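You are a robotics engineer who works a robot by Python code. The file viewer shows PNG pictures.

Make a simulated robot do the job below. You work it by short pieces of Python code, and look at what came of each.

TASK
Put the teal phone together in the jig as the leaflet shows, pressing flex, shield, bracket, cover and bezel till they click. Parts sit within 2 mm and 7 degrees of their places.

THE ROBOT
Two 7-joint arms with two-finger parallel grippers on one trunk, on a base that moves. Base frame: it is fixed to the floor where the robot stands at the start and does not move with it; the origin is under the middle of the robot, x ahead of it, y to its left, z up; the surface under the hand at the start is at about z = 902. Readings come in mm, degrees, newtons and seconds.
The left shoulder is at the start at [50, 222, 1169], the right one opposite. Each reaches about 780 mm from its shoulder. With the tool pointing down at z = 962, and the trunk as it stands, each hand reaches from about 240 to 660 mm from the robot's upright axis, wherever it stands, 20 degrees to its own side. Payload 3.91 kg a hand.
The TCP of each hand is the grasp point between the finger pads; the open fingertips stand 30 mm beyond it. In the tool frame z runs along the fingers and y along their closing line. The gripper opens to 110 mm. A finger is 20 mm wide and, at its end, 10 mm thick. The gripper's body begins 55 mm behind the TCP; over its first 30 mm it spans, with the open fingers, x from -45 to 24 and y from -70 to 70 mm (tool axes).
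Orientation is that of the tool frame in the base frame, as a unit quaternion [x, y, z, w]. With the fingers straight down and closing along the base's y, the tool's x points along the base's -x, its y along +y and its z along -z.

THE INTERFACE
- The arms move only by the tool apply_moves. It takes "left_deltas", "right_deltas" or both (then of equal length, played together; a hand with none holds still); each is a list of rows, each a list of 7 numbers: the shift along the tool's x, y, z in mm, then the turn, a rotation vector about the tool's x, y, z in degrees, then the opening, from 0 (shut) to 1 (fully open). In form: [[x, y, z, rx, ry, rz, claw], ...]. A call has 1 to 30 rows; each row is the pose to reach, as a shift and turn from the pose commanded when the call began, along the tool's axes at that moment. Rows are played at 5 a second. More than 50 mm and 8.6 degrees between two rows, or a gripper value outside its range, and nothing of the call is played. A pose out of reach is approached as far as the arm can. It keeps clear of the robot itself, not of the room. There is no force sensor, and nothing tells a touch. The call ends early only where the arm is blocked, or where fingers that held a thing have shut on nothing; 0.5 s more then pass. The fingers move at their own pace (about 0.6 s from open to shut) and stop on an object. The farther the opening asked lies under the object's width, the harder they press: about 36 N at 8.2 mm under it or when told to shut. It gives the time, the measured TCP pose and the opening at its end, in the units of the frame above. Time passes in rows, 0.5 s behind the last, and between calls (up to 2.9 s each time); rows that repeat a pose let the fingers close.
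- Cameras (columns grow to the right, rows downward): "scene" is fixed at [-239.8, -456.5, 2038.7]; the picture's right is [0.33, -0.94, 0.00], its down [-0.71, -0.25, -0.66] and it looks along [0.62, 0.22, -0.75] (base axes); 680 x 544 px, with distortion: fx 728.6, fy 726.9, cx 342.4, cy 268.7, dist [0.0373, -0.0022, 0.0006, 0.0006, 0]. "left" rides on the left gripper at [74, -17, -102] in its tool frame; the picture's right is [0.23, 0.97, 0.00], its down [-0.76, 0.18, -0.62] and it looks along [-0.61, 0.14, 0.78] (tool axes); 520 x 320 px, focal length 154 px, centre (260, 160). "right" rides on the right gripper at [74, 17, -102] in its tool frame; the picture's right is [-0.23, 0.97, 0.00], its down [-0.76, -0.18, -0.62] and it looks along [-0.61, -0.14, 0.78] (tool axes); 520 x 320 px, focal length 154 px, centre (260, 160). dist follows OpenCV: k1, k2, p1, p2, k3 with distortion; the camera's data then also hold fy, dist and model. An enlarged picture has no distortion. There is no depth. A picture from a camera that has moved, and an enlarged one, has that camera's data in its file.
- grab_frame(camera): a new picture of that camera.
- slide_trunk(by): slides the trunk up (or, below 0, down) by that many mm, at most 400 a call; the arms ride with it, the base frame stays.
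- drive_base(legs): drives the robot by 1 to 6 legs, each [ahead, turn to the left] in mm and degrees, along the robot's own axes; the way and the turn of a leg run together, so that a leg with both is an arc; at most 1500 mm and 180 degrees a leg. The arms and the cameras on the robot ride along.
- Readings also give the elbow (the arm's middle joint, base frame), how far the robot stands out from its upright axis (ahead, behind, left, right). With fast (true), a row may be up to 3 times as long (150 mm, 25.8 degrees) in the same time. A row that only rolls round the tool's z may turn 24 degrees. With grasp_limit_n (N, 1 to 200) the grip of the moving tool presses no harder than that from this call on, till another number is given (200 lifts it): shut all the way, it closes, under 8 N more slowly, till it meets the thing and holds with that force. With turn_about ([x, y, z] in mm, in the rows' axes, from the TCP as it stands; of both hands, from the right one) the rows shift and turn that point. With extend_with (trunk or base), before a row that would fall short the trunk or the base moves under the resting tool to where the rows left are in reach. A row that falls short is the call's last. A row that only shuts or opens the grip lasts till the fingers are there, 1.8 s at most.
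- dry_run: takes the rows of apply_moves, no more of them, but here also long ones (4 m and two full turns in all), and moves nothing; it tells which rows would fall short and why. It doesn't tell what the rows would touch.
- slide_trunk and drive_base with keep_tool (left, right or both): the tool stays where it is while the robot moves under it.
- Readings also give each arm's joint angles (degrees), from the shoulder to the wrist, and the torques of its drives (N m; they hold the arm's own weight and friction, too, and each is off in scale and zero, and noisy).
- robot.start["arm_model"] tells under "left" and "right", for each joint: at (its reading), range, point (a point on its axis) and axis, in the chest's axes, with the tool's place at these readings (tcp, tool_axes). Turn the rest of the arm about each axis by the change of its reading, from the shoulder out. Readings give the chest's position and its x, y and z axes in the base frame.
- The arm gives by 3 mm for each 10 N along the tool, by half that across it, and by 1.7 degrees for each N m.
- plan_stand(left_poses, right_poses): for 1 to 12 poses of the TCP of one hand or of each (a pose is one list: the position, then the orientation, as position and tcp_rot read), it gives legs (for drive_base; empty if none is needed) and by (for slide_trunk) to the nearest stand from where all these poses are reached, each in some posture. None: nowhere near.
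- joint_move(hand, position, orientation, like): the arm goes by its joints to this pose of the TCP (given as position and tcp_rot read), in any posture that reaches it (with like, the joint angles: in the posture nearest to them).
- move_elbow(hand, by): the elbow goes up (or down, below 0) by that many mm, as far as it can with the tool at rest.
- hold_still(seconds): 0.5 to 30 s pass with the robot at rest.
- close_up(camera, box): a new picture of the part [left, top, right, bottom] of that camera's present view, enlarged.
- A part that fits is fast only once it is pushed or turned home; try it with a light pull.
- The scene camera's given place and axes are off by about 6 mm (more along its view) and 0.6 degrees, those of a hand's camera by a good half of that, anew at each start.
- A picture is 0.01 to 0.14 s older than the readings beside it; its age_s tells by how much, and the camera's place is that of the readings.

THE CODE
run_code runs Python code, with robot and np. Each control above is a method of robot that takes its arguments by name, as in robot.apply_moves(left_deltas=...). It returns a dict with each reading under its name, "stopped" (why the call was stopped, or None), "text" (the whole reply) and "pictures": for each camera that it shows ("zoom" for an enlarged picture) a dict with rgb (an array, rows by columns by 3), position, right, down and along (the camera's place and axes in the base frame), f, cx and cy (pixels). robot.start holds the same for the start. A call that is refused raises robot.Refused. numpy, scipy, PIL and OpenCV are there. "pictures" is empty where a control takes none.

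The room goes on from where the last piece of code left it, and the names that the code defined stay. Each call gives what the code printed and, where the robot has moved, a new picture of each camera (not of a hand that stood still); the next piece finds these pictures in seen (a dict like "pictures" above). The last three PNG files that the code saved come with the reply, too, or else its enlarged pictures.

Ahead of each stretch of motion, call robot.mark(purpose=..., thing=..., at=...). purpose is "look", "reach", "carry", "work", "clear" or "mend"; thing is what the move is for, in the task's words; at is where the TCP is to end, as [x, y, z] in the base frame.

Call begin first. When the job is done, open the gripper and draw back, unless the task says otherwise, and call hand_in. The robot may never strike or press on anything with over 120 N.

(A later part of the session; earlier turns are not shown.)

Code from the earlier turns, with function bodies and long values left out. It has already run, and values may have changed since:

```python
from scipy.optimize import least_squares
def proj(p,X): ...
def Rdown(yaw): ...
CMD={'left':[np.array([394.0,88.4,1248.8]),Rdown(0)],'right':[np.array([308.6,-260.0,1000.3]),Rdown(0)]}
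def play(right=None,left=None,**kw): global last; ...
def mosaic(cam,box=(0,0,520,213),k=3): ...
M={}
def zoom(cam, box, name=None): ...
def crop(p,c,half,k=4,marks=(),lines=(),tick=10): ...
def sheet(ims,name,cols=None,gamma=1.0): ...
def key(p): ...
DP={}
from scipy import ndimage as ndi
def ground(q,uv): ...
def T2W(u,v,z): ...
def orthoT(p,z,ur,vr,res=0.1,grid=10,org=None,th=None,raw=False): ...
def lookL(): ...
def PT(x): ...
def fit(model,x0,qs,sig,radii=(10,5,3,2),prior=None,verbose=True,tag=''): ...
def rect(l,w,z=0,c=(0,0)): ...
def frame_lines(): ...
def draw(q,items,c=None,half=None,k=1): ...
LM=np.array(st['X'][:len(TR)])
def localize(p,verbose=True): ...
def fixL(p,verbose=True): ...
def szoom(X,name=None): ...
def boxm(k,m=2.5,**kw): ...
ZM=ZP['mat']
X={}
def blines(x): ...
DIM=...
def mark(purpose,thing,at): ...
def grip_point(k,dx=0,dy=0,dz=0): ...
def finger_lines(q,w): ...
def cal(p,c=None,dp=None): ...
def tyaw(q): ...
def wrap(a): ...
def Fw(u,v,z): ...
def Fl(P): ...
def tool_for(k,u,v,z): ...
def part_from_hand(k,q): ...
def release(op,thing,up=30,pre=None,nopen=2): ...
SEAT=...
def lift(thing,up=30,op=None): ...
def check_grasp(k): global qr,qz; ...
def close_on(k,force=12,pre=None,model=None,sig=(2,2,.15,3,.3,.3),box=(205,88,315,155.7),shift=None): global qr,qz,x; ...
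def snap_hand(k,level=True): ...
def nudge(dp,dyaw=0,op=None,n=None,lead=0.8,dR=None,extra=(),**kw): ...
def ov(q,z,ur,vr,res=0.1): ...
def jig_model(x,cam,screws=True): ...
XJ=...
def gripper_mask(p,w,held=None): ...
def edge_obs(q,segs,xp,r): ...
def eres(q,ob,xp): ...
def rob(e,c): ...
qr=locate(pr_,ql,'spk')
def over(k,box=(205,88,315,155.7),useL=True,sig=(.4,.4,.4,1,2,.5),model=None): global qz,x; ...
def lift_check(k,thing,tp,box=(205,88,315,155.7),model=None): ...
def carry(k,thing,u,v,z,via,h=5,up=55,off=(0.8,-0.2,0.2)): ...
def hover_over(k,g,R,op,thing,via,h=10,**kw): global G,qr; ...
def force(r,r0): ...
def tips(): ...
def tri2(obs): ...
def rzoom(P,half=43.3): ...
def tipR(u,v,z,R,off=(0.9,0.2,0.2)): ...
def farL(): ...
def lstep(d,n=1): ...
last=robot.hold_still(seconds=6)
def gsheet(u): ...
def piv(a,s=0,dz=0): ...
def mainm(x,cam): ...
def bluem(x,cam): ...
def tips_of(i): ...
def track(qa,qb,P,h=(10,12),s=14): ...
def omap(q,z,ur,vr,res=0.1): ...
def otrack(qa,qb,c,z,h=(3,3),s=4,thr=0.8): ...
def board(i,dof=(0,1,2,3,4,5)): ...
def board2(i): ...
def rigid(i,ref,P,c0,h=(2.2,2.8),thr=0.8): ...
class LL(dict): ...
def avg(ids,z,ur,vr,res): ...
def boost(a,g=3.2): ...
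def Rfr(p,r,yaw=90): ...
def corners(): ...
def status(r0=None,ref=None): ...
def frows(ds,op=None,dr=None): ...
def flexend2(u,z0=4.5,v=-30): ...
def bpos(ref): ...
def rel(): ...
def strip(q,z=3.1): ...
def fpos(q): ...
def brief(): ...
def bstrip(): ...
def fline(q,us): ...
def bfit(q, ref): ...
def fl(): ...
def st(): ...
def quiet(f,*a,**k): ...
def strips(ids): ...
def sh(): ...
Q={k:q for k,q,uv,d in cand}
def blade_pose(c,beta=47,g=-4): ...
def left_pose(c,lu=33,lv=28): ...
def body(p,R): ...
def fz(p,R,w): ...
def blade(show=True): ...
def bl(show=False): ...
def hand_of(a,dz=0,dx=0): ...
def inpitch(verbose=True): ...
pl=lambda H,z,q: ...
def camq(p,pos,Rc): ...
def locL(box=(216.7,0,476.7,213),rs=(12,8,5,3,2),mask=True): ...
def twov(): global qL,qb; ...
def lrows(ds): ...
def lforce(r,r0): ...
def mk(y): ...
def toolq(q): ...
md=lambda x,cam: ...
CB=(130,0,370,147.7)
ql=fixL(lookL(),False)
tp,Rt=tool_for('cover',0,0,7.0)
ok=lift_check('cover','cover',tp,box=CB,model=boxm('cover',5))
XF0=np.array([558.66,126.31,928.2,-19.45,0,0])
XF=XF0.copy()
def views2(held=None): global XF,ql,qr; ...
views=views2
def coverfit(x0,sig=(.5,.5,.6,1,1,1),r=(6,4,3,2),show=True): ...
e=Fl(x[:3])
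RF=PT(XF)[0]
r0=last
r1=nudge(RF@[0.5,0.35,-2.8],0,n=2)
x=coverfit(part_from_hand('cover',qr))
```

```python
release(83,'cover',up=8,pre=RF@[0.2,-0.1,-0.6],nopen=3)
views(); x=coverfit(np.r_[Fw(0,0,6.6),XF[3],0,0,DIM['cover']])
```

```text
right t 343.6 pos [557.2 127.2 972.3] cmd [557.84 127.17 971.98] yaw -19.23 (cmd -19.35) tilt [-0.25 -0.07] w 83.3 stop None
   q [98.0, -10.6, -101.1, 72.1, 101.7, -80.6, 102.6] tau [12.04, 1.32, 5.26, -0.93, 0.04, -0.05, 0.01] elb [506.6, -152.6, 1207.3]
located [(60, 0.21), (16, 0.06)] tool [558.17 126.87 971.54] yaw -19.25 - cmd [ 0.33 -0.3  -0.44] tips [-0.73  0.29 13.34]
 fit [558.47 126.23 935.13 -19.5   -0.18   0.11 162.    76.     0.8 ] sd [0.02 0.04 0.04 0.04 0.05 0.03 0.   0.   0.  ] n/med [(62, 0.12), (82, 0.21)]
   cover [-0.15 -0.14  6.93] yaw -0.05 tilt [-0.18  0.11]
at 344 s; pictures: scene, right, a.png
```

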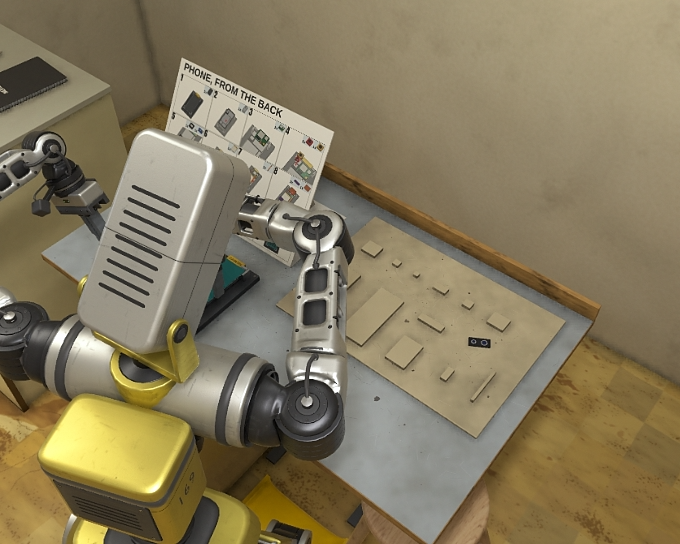

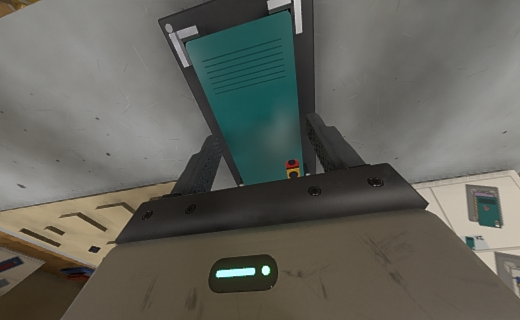

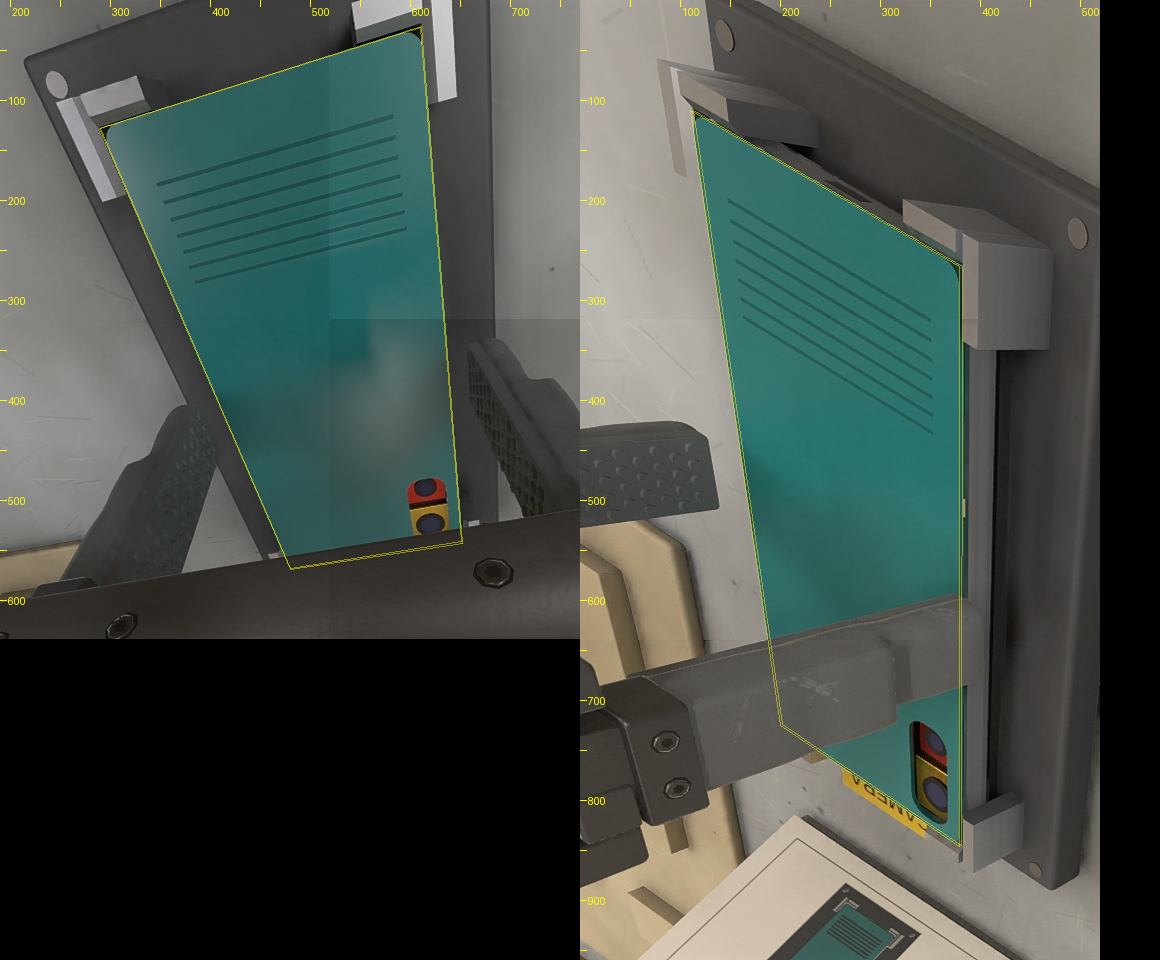

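```python
Q['cov_float']=(qr,ql); xcf=x.copy()
r0=last
mark('work','cover',tipR(0,0,6.3,CMD['right'][1],off=(0,0,0)))
r1=play(right=frows([(0,0,0),(0.4,-0.1,-2.5),(0.6,-0.2,-5.0),(0.9,-0.2,-7.5),(1.5,-0.2,-10),(2.1,-0.2,-12.5),(2.7,-0.2,-15)],op=0),grasp_limit_n=200)
print(force(r1,r0))
views(); x=coverfit(np.r_[Fw(0,0,5.8),XF[3],0,0,DIM['cover']],sig=(.5,.5,1,1,1,1))
```

```text
right t 345.8 pos [558.8 127.3 965.1] cmd [560.32 126.08 956.98] yaw -19.23 (cmd -19.35) tilt [-0.19  0.26] w 0.0 stop None
   q [97.0, -10.6, -101.5, 71.7, 100.9, -79.9, 102.2] tau [6.95, 2.09, 0.72, -0.89, -0.69, -0.01, 0.0] elb [502.8, -154.5, 1198.5]
[  3.07  -0.42 -15.72]
located [(55, 0.25), (18, 0.04)] tool [559.48 127.04 964.92] yaw -19.18 - cmd [-0.84  0.96  7.94] tips [0.45 1.02 6.72]
 fit [558.74 126.42 933.75 -19.5   -0.29   0.19 162.    76.     0.8 ] sd [0.02 0.04 0.04 0.05 0.05 0.03 0.   0.   0.  ] n/med [(60, 0.2), (87, 0.25)]
   cover [0.04 0.13 5.55] yaw -0.05 tilt [-0.29  0.19]
at 346 s; pictures: scene, right, a.png
```

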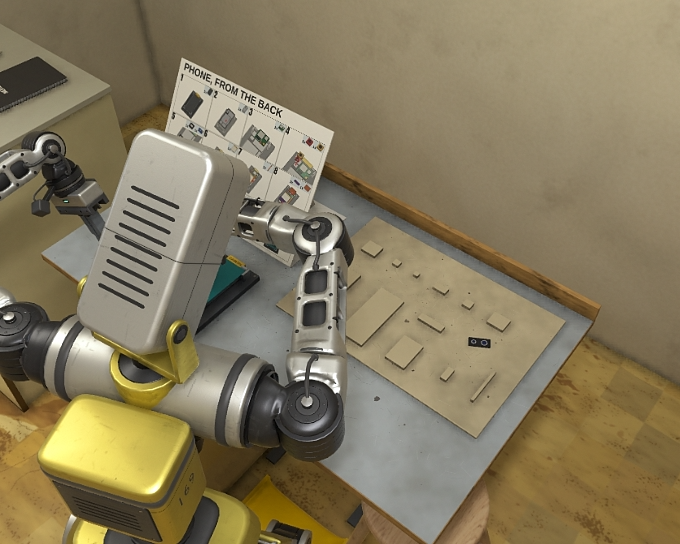

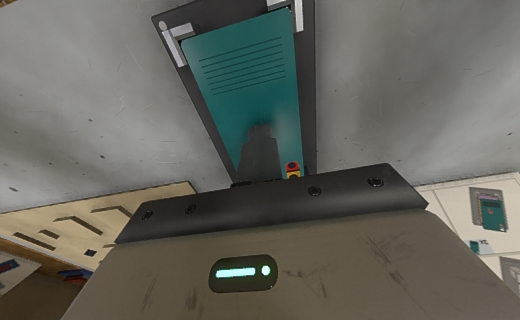

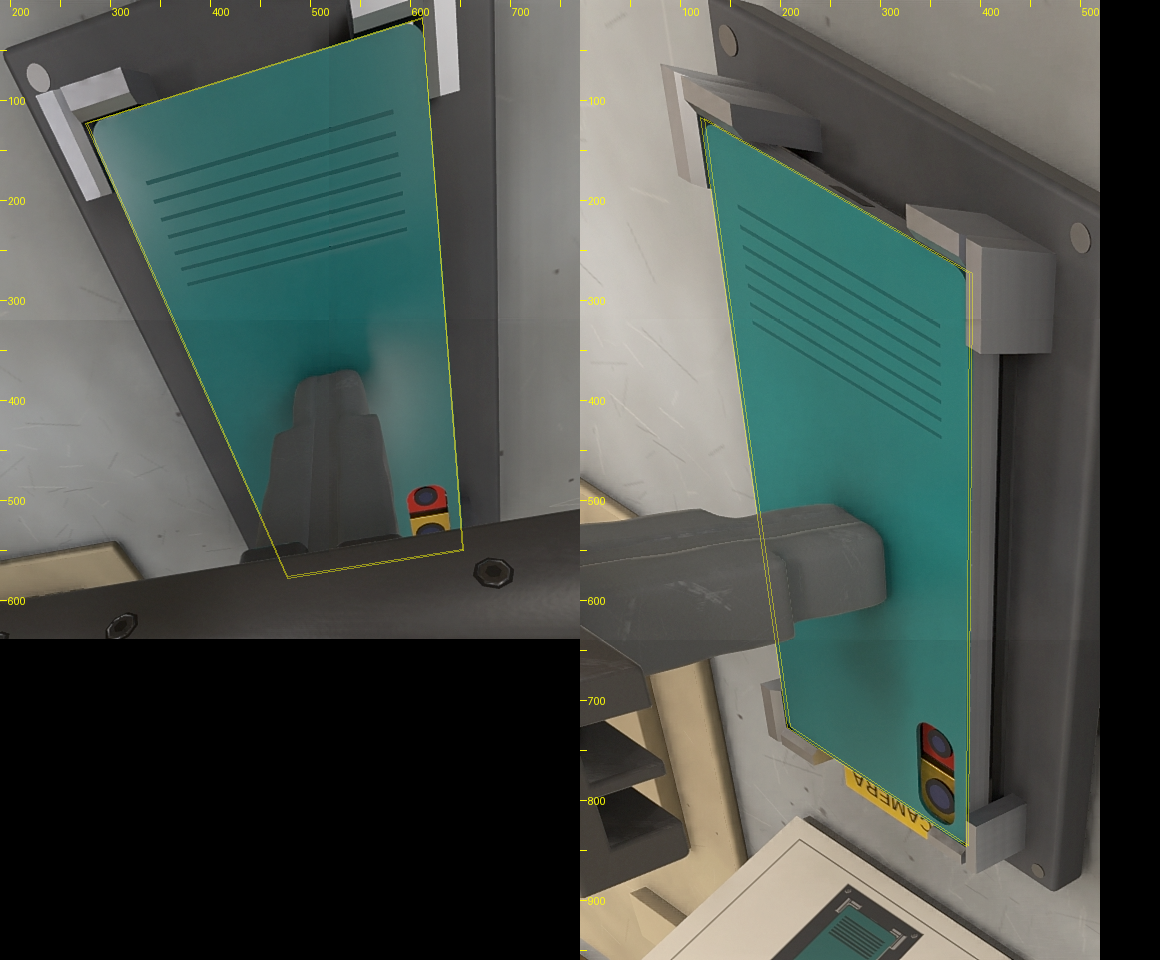

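```python
Q['cov_on']=(qr,ql)
lift('cover',up=40)
views(); x=coverfit(np.r_[Fw(0,0,5.8),XF[3],0,0,DIM['cover']],sig=(.5,.5,1,1,1,1)); xcs=x.copy()
cl=Fl(ql['position'])
for c,h in (((-55,28),(8,5)),((-55,-28),(8,5)),((44,22),(4,6)),((76,21),(3,4))):
    d=otrack(Q['cov_float'][1],ql,c,7.0,h=h,s=3,thr=0.6); k=(np.array(c)-cl[:2])/(cl[2]-7)
    print(c,d,'height change %.2f'%(d@k/(k@k)))
```

```text
right t 346.9 pos [560.5 125.7 997.9] cmd [560.32 126.08 996.98] yaw -19.23 (cmd -19.35) tilt [-0.25 -0.07] w 0.0 stop None
   q [100.9, -10.2, -99.7, 71.4, 104.2, -82.6, 101.4] tau [11.57, 1.89, 5.33, -1.18, -0.1, -0.05, 0.04] elb [503.5, -155.1, 1220.7]
located [(89, 0.18), (26, 0.04)] tool [562.25 125.39 997.79] yaw -19.25 - cmd [ 1.93 -0.69  0.81] tips [ 3.64  0.26 39.59]
 fit [558.75 126.34 933.94 -19.47  -0.25   0.11 162.    76.     0.8 ] sd [0.02 0.04 0.04 0.04 0.04 0.03 0.   0.   0.  ] n/med [(71, 0.25), (93, 0.17)]
   cover [0.08 0.06 5.74] yaw -0.02 tilt [-0.25  0.11]
(-55, 28) [-0.45  1.45] height change -1.19
(-55, -28) [-0.38  1.86] height change -1.20
(44, 22) [-1.1   1.52] height change -1.16
(76, 21) [-1.25  1.67] height change -1.17
at 347 s; pictures: scene, right, a.png
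```

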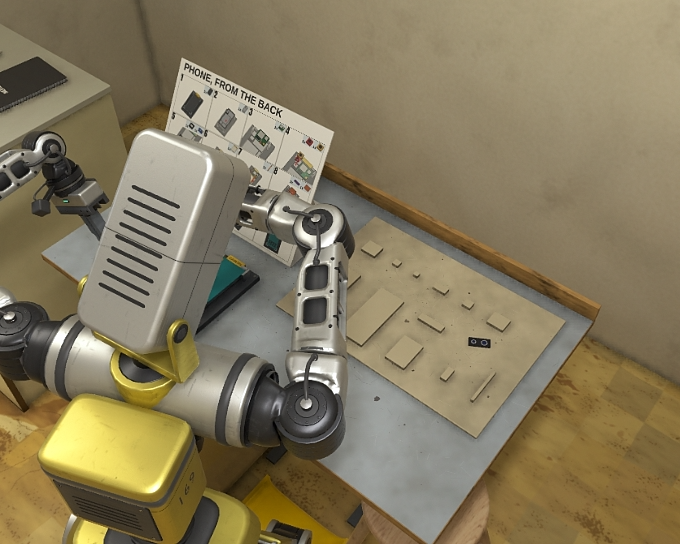

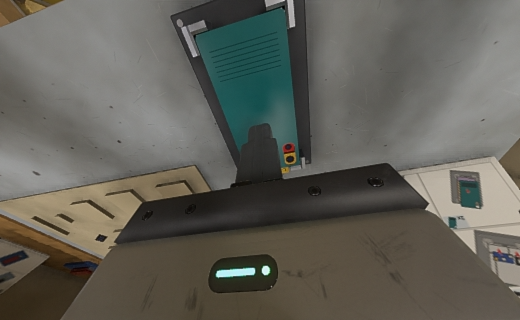

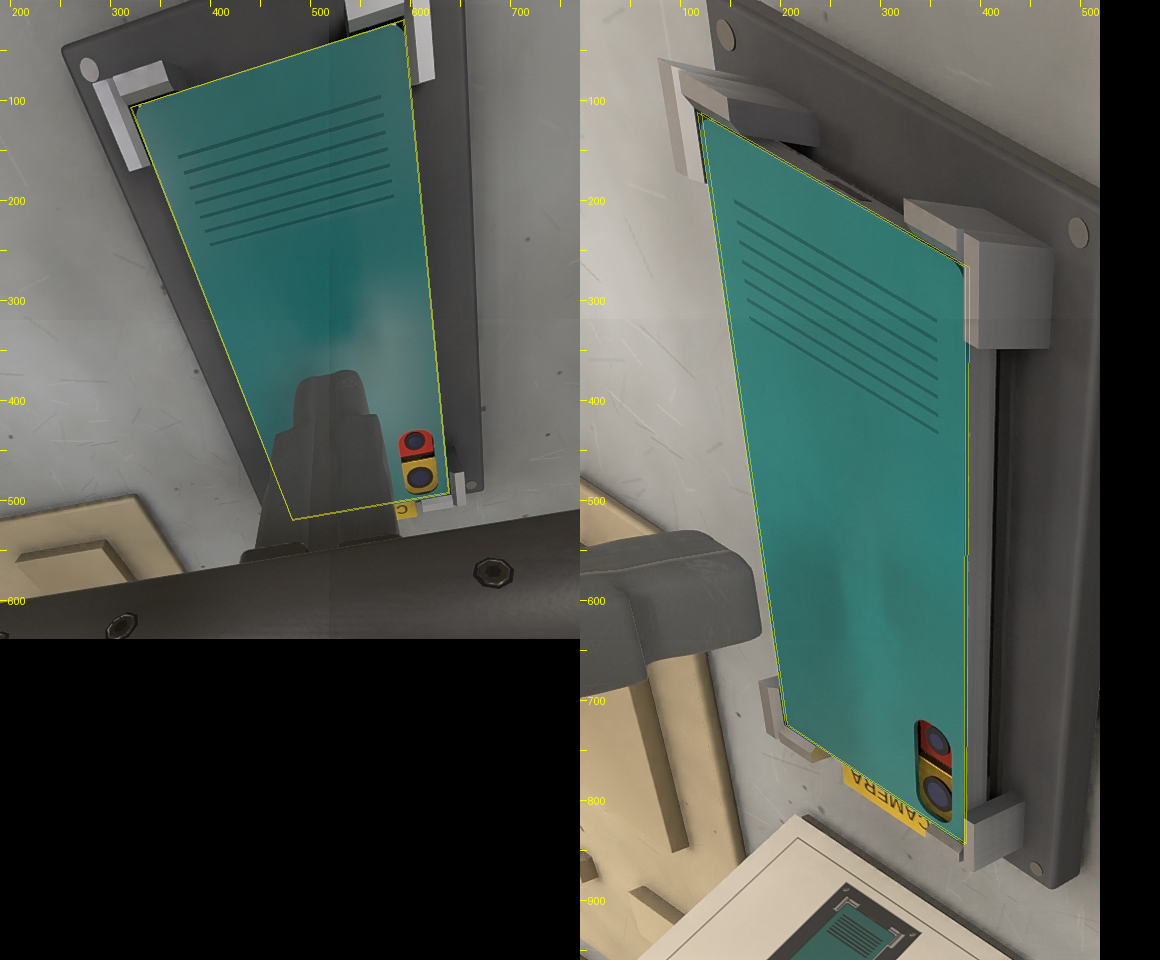

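```python
Q['cov_done']=(qr,ql)
im=Q['leaf']['rgb']
sheet([crop(Q['leaf'],(265,160),(165,110),4.5,tick=10)],'a.png',gamma=0.6)
qb=szoom(X['bezel'][:3])
a=orthoT(qb,ZM+2.0,(-25,25),(-14,14),0.06,5,X['bezel'],X['bezel'][3])
b=orthoT(Q['hov'],ZM+2.0,(-25,25),(-14,14),0.06,5,X['bezel'],X['bezel'][3],raw=True)
qz=rzoom(Fw(60,26,6.5)); c=ov(qz,6.5,(35,85),(12,40),0.06); d_=ov(ql,6.5,(35,85),(12,40),0.06)
sheet([a,b,c[:,:400],d_[:,:400]],'b.png',gamma=0.7)
```

```text
at 347 s; pictures: a.png, b.png
```

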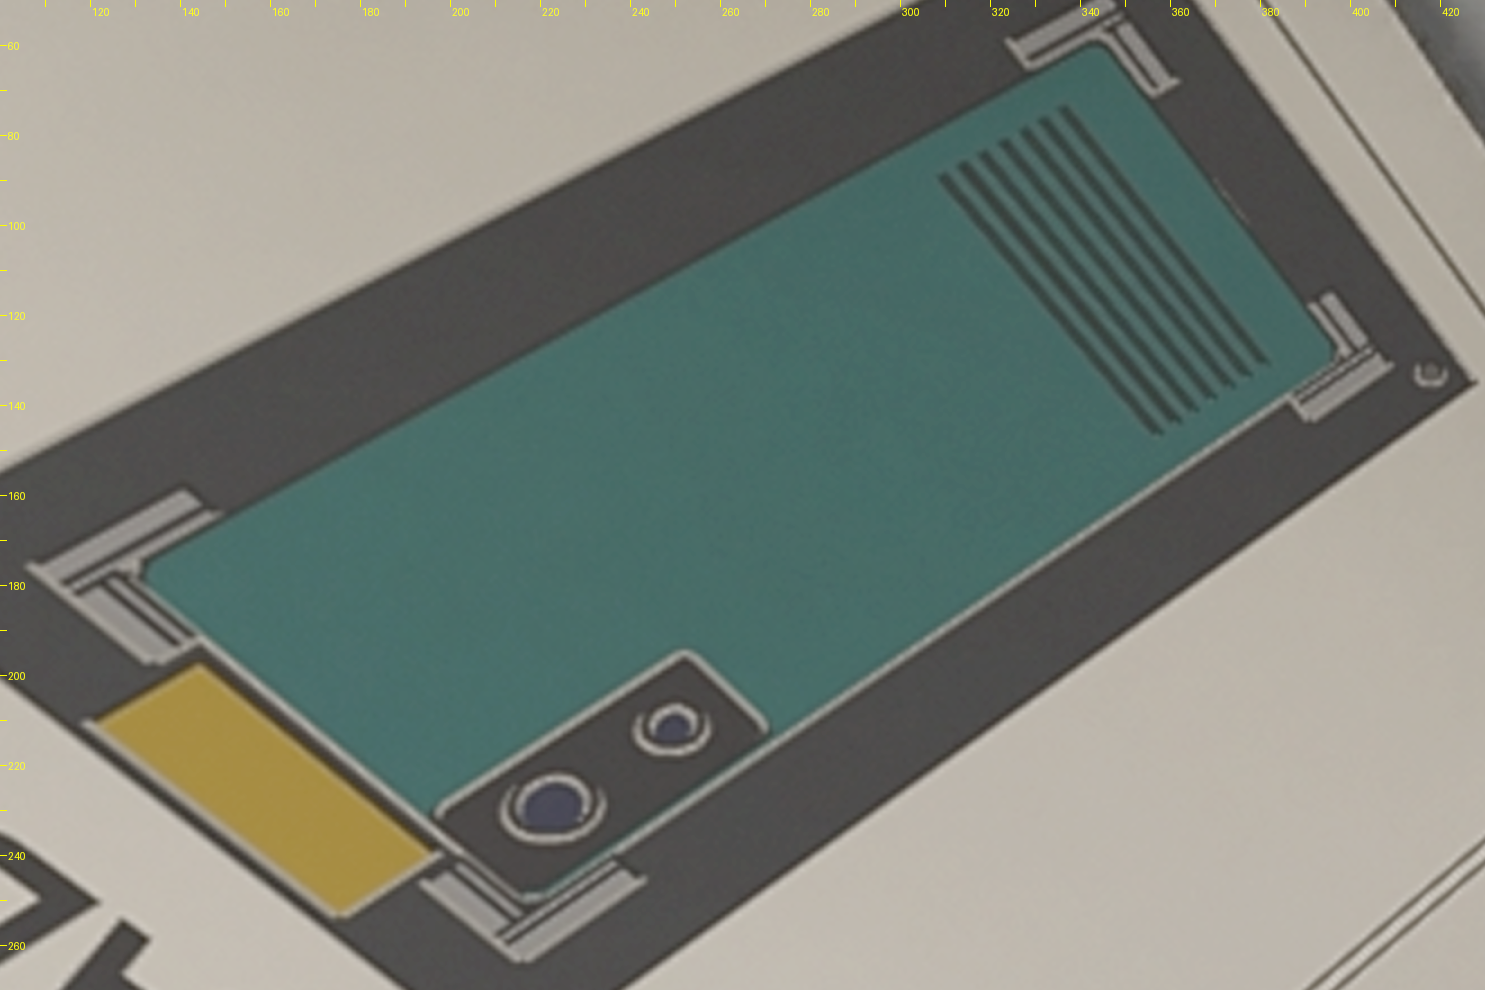

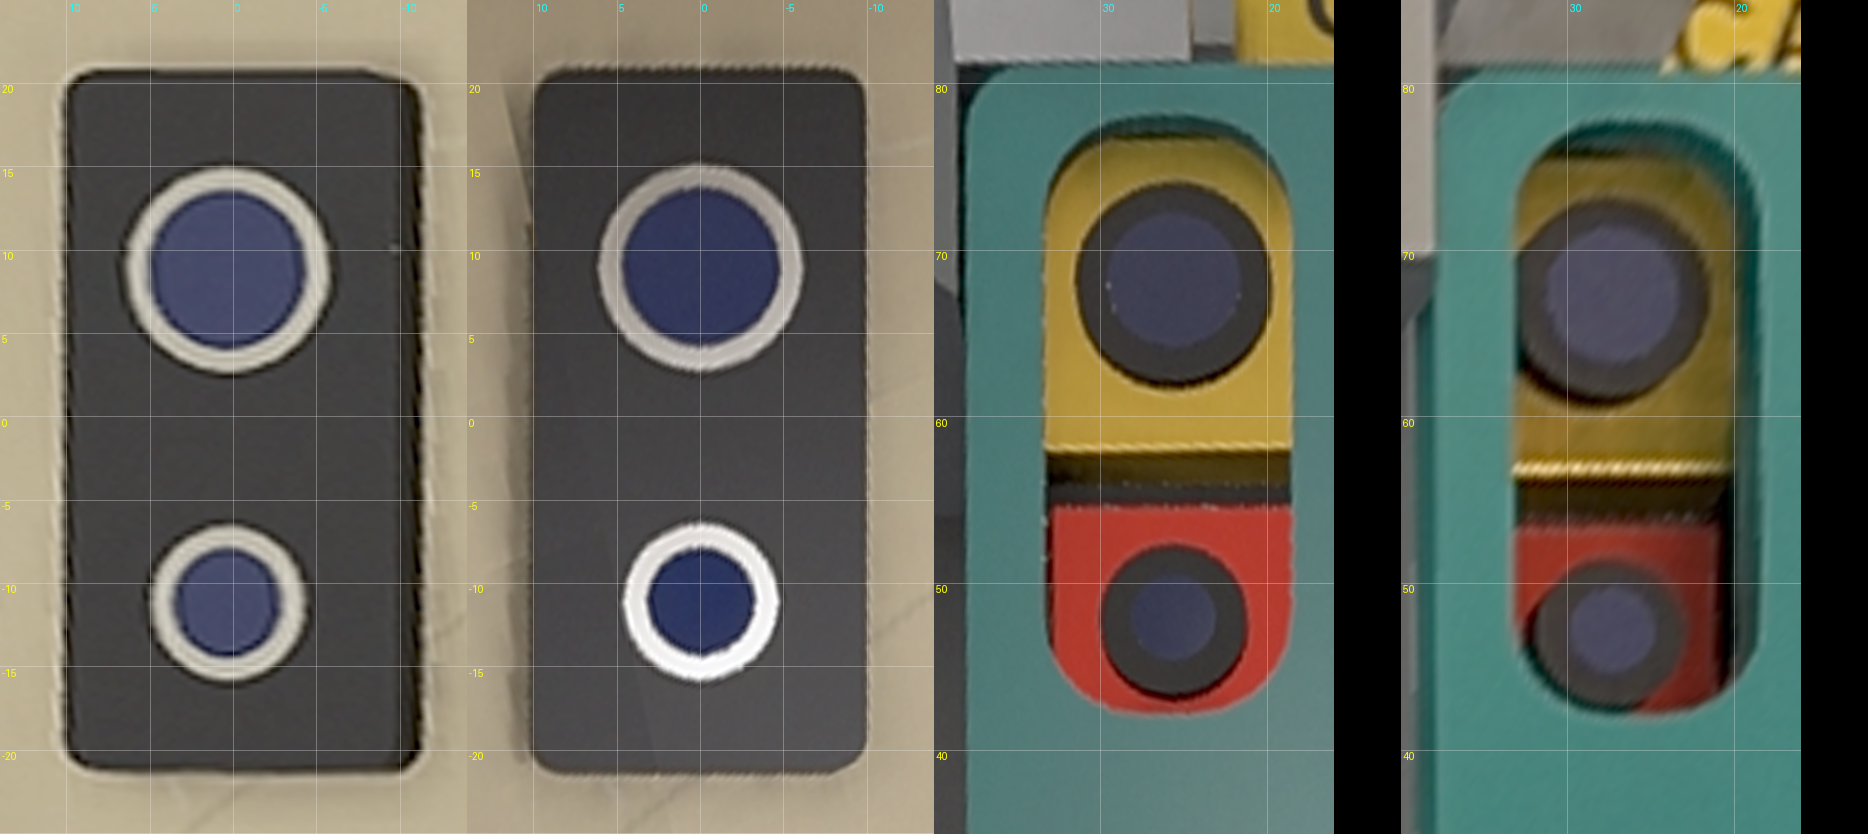

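```python
SEAT['bezel']=(60,26,6.5)
X['bezel']=np.array([625.67,-421.59,907.17,-78.52,0,0,42,20,2.0])
g=grip_point('bezel',-5.5,0,0.55)+[0,0,30]
d,dy=hover_over('bezel',g,Rdown(X['bezel'][3]),30,'bezel',[T2W(540,120,1008)],h=8)
x=fit(boxm('bezel',2.5),X['bezel'],[qz],[1,1,0,1,0,0,0,0,0.2],(6,4,3,2)); print(d,dy)
```

```text
right t 350.7 pos [ 625.5 -416.5  948.1] cmd [ 623.78 -416.    945.72] yaw -78.72 (cmd -78.52) tilt [0.07 0.09] w 30.0 stop None
   q [103.7, 69.2, -113.6, 90.7, 94.9, -79.2, 101.0] tau [9.29, -2.51, 5.58, 0.01, -0.08, 0.06, 0.05] elb [355.3, -504.8, 1188.4]
on mat 38 px 0.19 tool [ 625.72 -416.54  947.87] yaw -78.56 tilt [-0.04  0.07] - cmd [ 1.95 -0.54  2.15]
   off grasp [ 1.15 -0.34 10.15] in tool [ -0.55   1.05 -10.16] rot [-0.07 -0.04  0.04]
 fit [ 625.63 -421.46  907.17  -78.5     0.      0.     42.     20.      2.07] sd [0.03 0.05 0.   0.14 0.   0.   0.   0.   0.11] n/med [(50, 0.24)]
[ -1.15   0.34 -10.15] 0.04212613617965032
at 351 s; pictures: scene, right, z1.png
```

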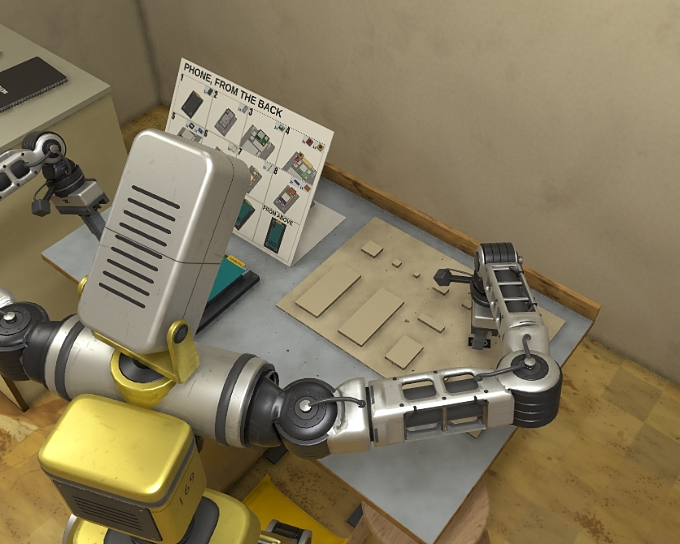

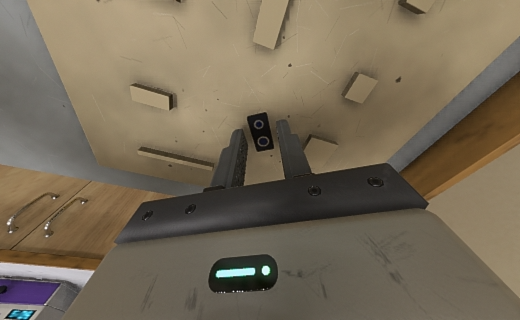

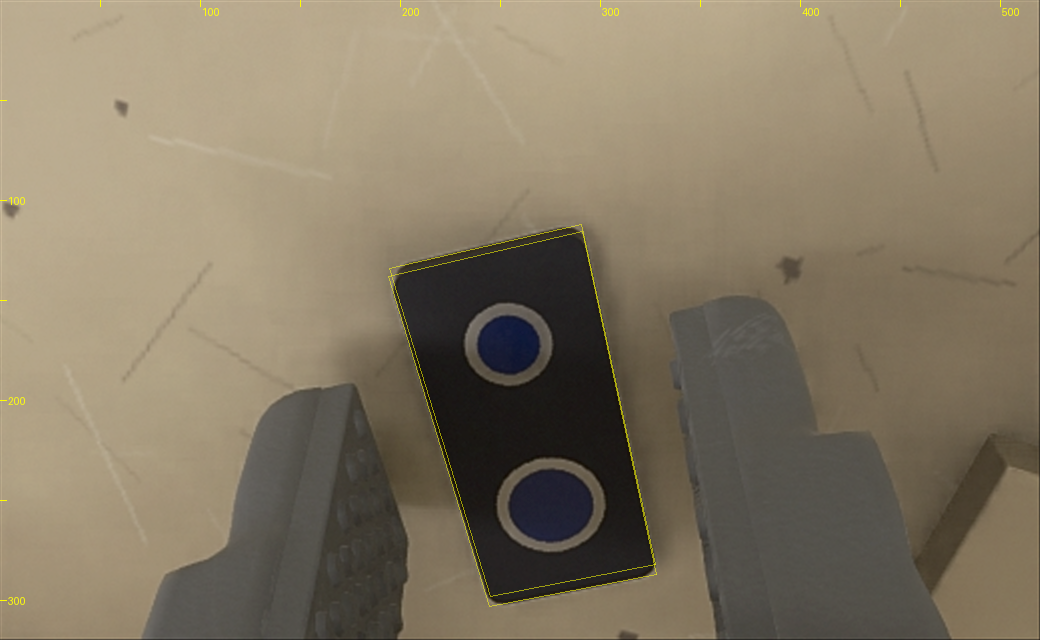

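```python
X['bezel'][:2]=x[:2]
nudge([-0.9,0.3,-9.5],0,op=25)
d,dy=check_grasp('bezel')
```

```text
right t 351.9 pos [ 622.9 -415.5  938.6] cmd [ 622.88 -415.7   936.22] yaw -78.72 (cmd -78.52) tilt [0. 0.] w 24.2 stop None
   q [102.3, 68.9, -113.7, 90.4, 94.5, -77.8, 101.0] tau [8.8, -2.01, 4.87, 0.0, -0.05, 0.03, 0.06] elb [359.1, -503.5, 1189.1]
on mat 34 px 0.2 tool [ 625.85 -415.73  937.57] yaw -78.55 tilt [-0.03  0.03] - cmd [ 2.97 -0.03  1.35]
   off grasp [ 1.27  0.47 -0.15] in tool [0.21 1.34 0.14] rot [-0.03 -0.03  0.03]
at 352 s; pictures: scene, right, z1.png
```

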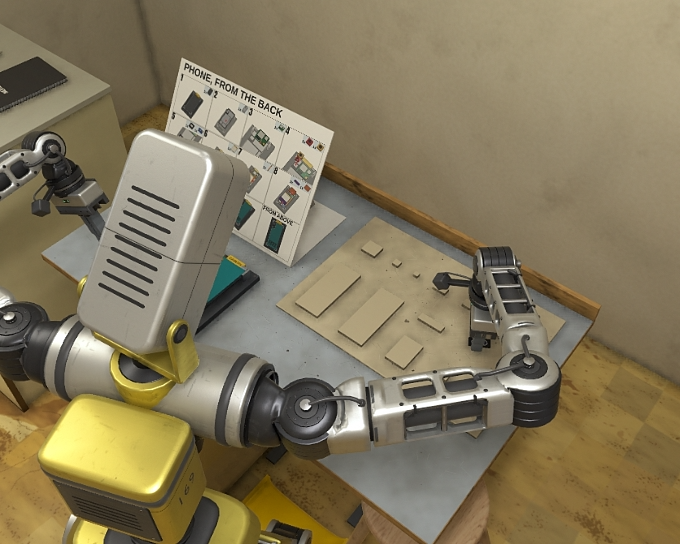

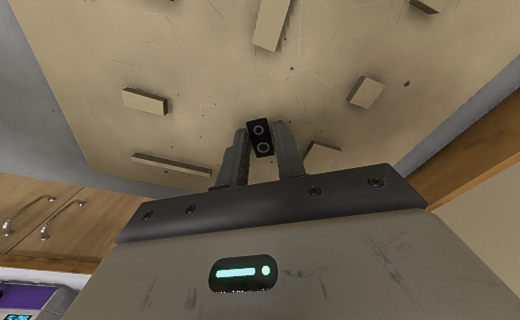

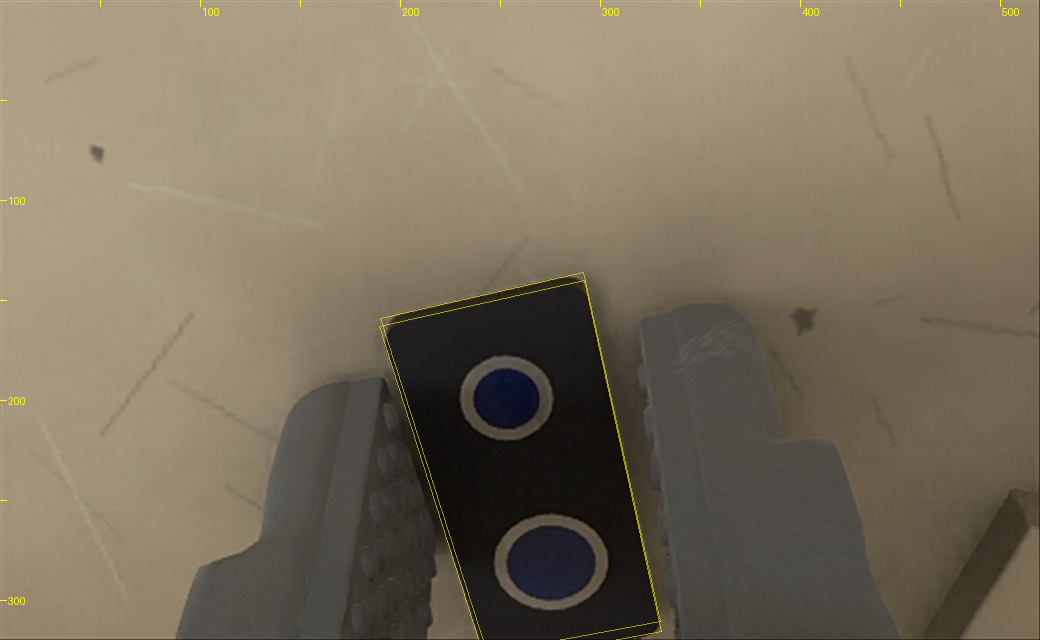

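```python
BB=(205,100,315,167.7)
close_on('bezel',18,pre=21,box=BB,shift=[-0.6,-0.1,0.1],model=boxm('bezel',2.5))
```

```text
right t 352.9 pos [ 624.1 -416.   937.7] cmd [ 622.28 -415.8   936.32] yaw -78.72 (cmd -78.52) tilt [0. 0.] w 19.1 stop None
   q [102.4, 69.1, -113.8, 90.6, 94.3, -77.8, 101.1] tau [7.87, -2.4, 4.86, -0.34, 0.02, -0.02, 0.01] elb [357.9, -503.1, 1189.9]
on mat 37 px 0.2 tool [ 625.19 -415.76  937.6 ] yaw -78.53 tilt [-0.  -0.1] - cmd [2.91 0.04 1.28]
 fit [ 626.47 -421.93  907.23  -77.98   -0.     -0.4    42.     20.      2.  ] sd [0.03 0.09 0.14 0.16 0.29 0.19 0.   0.   0.  ] n/med [(37, 0.18)]
   in hand: underside centre [-6.25  0.04  0.38] yaw 0.55 normal [ 0.31 -0.02]
at 353 s; pictures: scene, right, z1.png
```

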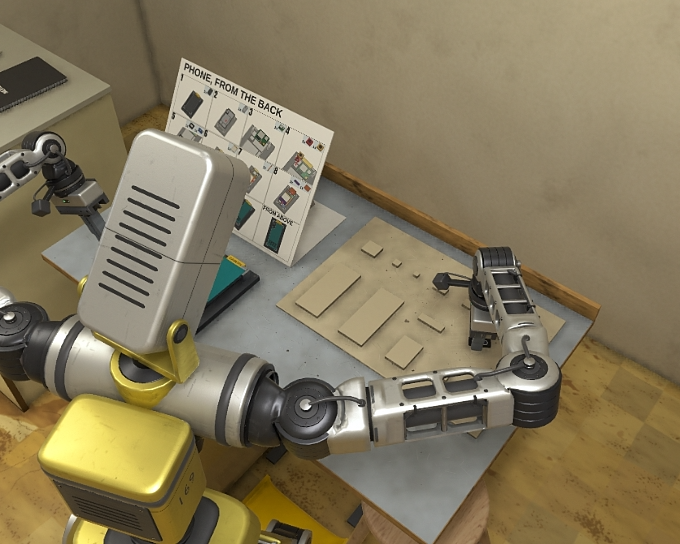

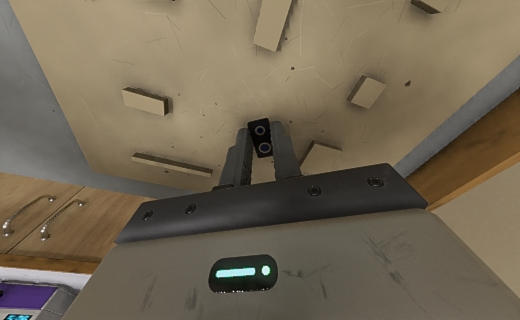

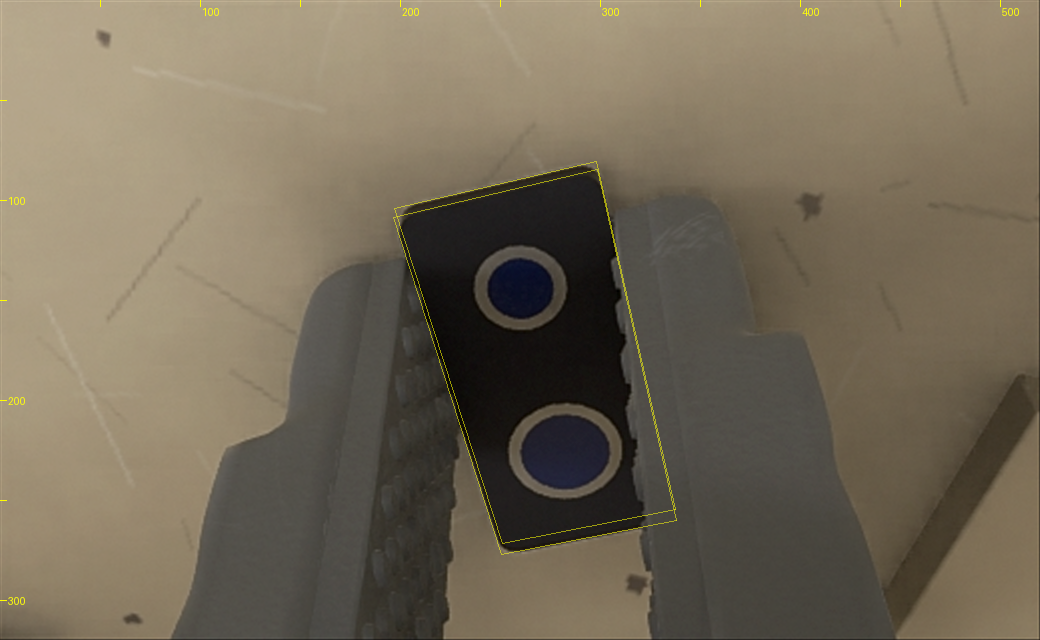

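```python
def ring(q,P,r,s=1.6):
    # centre (as a pixel) of a bright ring of mid radius r lying level near P
    P=np.array(P,float); g=q['rgb'].astype(np.float32)[...,:2].mean(2)
    for s_ in (s,1.0,0.9):
        pts=[]
        for a in np.radians(np.arange(0,360,10)):
            t=np.arange(r-s_-1.2,r+s_+1.2,0.05); e=np.array([np.cos(a),np.sin(a),0]); uv=proj(q,P+t[:,None]*e)
            v=ndi.map_coordinates(g,[uv[:,1],uv[:,0]],order=1); d=ndi.gaussian_filter1d(v,4,order=1); n=14
            sc=np.minimum(d[:-2*n],-d[2*n:]); sm=d[:-2*n]-d[2*n:]; i=sm.argmax()
            if sc[i]>1.0: pts.append((P+t[i+n]*e)[:2])
        if len(pts)<8: return None
        pts=np.array(pts); f=least_squares(lambda y:np.r_[np.linalg.norm(pts-y[:2],axis=1)-y[2],(y[2]-r)*2],np.r_[P[:2],r],loss='cauchy',f_scale=0.1); P[:2]=f.x[:2]
    return proj(q,P),P,f.x[2],len(pts)
def rings(q,x):
    R,t=PT(x); return [ring(q,R@[u,0,2.0]+t,r) for u,r in ((9,5.5),(-11,4.0))]
o=rings(qz,x); print(o)
c=o[0][1]*0.55+o[1][1]*0.45; print(c, np.degrees(np.arctan2(*(o[0][1]-o[1][1])[1::-1]))-tyaw(qz), qz['Rt'].T@(c-qz['tp']))
tp,Rt=tool_for('bezel',60,26,7.8)
ok=lift_check('bezel','bezel',tp,box=BB,model=boxm('bezel',2.5)); print(ok)
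if ok:
    snap_hand('bezel',True)
    carry('bezel','bezel',59.8,26,7.8,[T2W(570,130,1012)],h=6,up=50,off=(1.2,-0.3,0))
    views('bezel'); qz=cal(zoom('right',BB)); xh=part_from_hand('bezel',qz); print('by hand',Fl(xh[:3]))
    for q in (qz,ql): print([None if o is None else (Fl(o[1]),o[2],o[3]) for o in rings(q,xh)])
    xs=np.r_[Fw(60,26,6.5),XF[3],0,0,42,20,0]; it=[(xs,[rect(42,20,0)],(255,0,0,130)),(xh,blines(xh),(255,255,0,130))]
    sheet([draw(qz,it,k=1.6),draw(ql,it+[finger_lines(qz,last['right_gripper_width']+0.7)],xh[:3],(120,128),2)],'z1.png',gamma=0.7)
```

```text
[(array([282.46, 226.02]), array([ 628.37, -430.9 ,  909.29]), np.float64(5.44924407788405), 36), (array([260.01, 144.21]), array([ 624.2 , -411.35,  909.15]), np.float64(3.956971892481295), 36)]
[ 626.49 -422.11  909.23] 0.5697826030156534 [-6.43  0.03 28.38]
right t 353.8 pos [ 624.9 -415.8  954. ] cmd [ 622.28 -415.8   952.32] yaw -78.72 (cmd -78.52) tilt [0.16 0.02] w 19.1 stop None
   q [103.8, 69.6, -112.6, 91.1, 94.6, -80.2, 101.2] tau [9.12, -2.24, 5.64, -0.45, 0.06, -0.08, 0.02] elb [351.1, -505.5, 1189.1]
 fit [ 625.69 -420.94  922.15  -78.08   -0.02   -0.61   42.     20.      2.  ] sd [0.03 0.15 0.25 0.16 0.68 0.29 0.   0.   0.  ] n/med [(36, 0.05)]
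   in hand: underside centre [-6.3   0.04  0.46] yaw 0.51 normal [0.6  0.03]
True
right t 358.0 pos [615.8 134.2 973.5] cmd [616.59 133.25 972.38] yaw -19.34 (cmd -19.45) tilt [-0.11  0.02] w 19.1 stop None
   q [96.0, -15.8, -101.7, 52.5, 102.9, -83.1, 88.7] tau [12.56, 0.93, 4.34, -1.19, -0.01, 0.03, -0.01] elb [498.0, -125.8, 1194.6]
located [(26, 0.09), (18, 0.07)] tool [617.58 133.2  973.48] yaw -19.35 - cmd [ 0.99 -0.05  1.1 ] tips [53.22 26.04 15.28]
by hand [59.47 26.11 14.89]
[(array([68.69, 26.15, 16.88]), np.float64(5.443875027803036), 36), (array([48.64, 25.98, 16.91]), np.float64(3.9451381056196753), 36)]
[None, (array([48.6 , 25.54, 16.91]), np.float64(3.9754892750420816), 29)]
at 358 s; pictures: scene, right, z1.png
```

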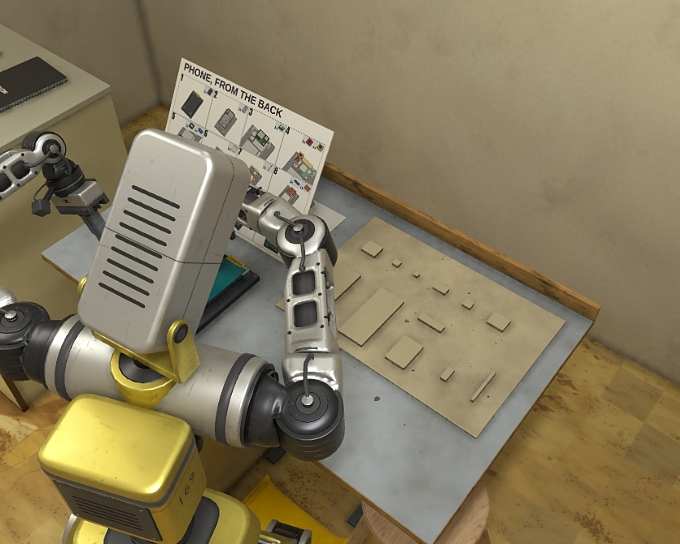

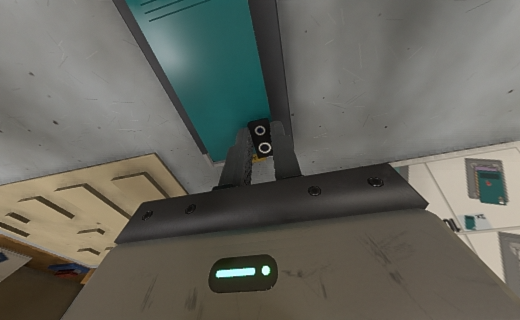

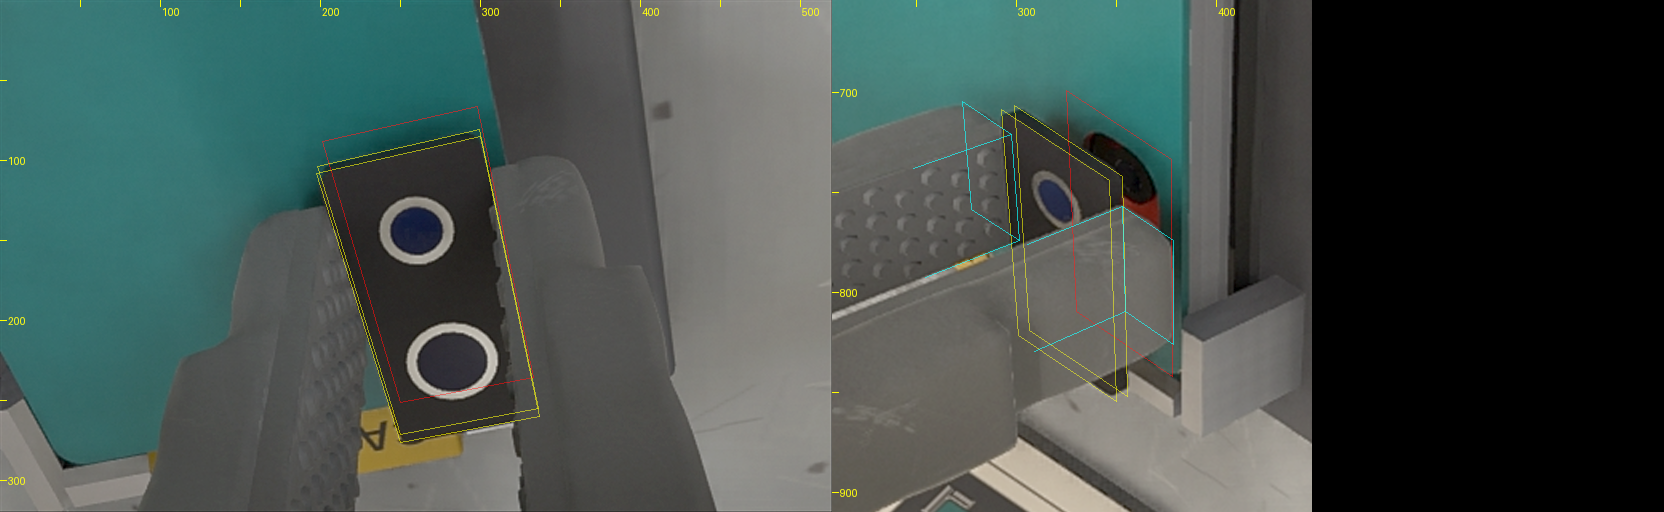

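```python
def bezview(xh=None,held='bezel'):
    global qz
    views(held); qz=cal(zoom('right',BB)) if xh is None else rzoom(xh[:3]); xh=part_from_hand('bezel',qz) if xh is None else xh; print('guess',Fl(xh[:3]))
    a,b=rings(qz,xh),rings(ql,xh); out=[]
    for i in (0,1):
        if a[i] is not None and b[i] is not None and min(a[i][3],b[i][3])>=14: P_,e=tri2([(qz,a[i][0]),(ql,b[i][0])]); print('ring',i,Fl(P_),'%.2f'%e,a[i][3],b[i][3]); out.append(Fl(P_))
        print('   R',None if a[i] is None else Fl(a[i][1]),'L',None if b[i] is None else Fl(b[i][1]))
    xs=np.r_[Fw(60,26,6.5),XF[3],0,0,42,20,0]; it=[(xs,[rect(42,20,0)],(255,0,0,130)),(xh,blines(xh),(255,255,0,130))]
    sheet([draw(qz,it,k=1.8),draw(ql,it+[finger_lines(qz,last['right_gripper_width']+0.7)],xh[:3],(100,100),2.9)],'z1.png',gamma=0.7)
    return out
RF=PT(XF)[0]; r0=last
r1=nudge(RF@[0.35,-0.05,-6.7],-0.4,n=3); print(force(r1,r0))
o=bezview()
```

```text
right t 358.9 pos [617.3 133.4 967.4] cmd [616.91 133.09 965.68] yaw -19.92 (cmd -19.85) tilt [-0.11  0.02] w 19.1 stop None
   q [95.2, -15.8, -102.1, 52.5, 102.4, -82.5, 89.2] tau [12.25, 0.54, 3.83, -1.12, -0.1, 0.0, 0.05] elb [497.9, -129.7, 1191.5]
[-0.01  0.28 -1.2 ]
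located [(29, 0.1), (20, 0.07)] tool [617.77 132.63 966.49] yaw -19.82 - cmd [ 0.86 -0.45  0.8 ] tips [53.56 25.6   8.29]
guess [59.81 25.61  7.89]
   R [69.03 25.58  9.87] L None
ring 1 [48.68 25.59 10.3 ] 0.10 36 30
   R [48.98 25.58  9.91] L [49.   25.12  9.91]
at 359 s; pictures: scene, right, z1.png
```

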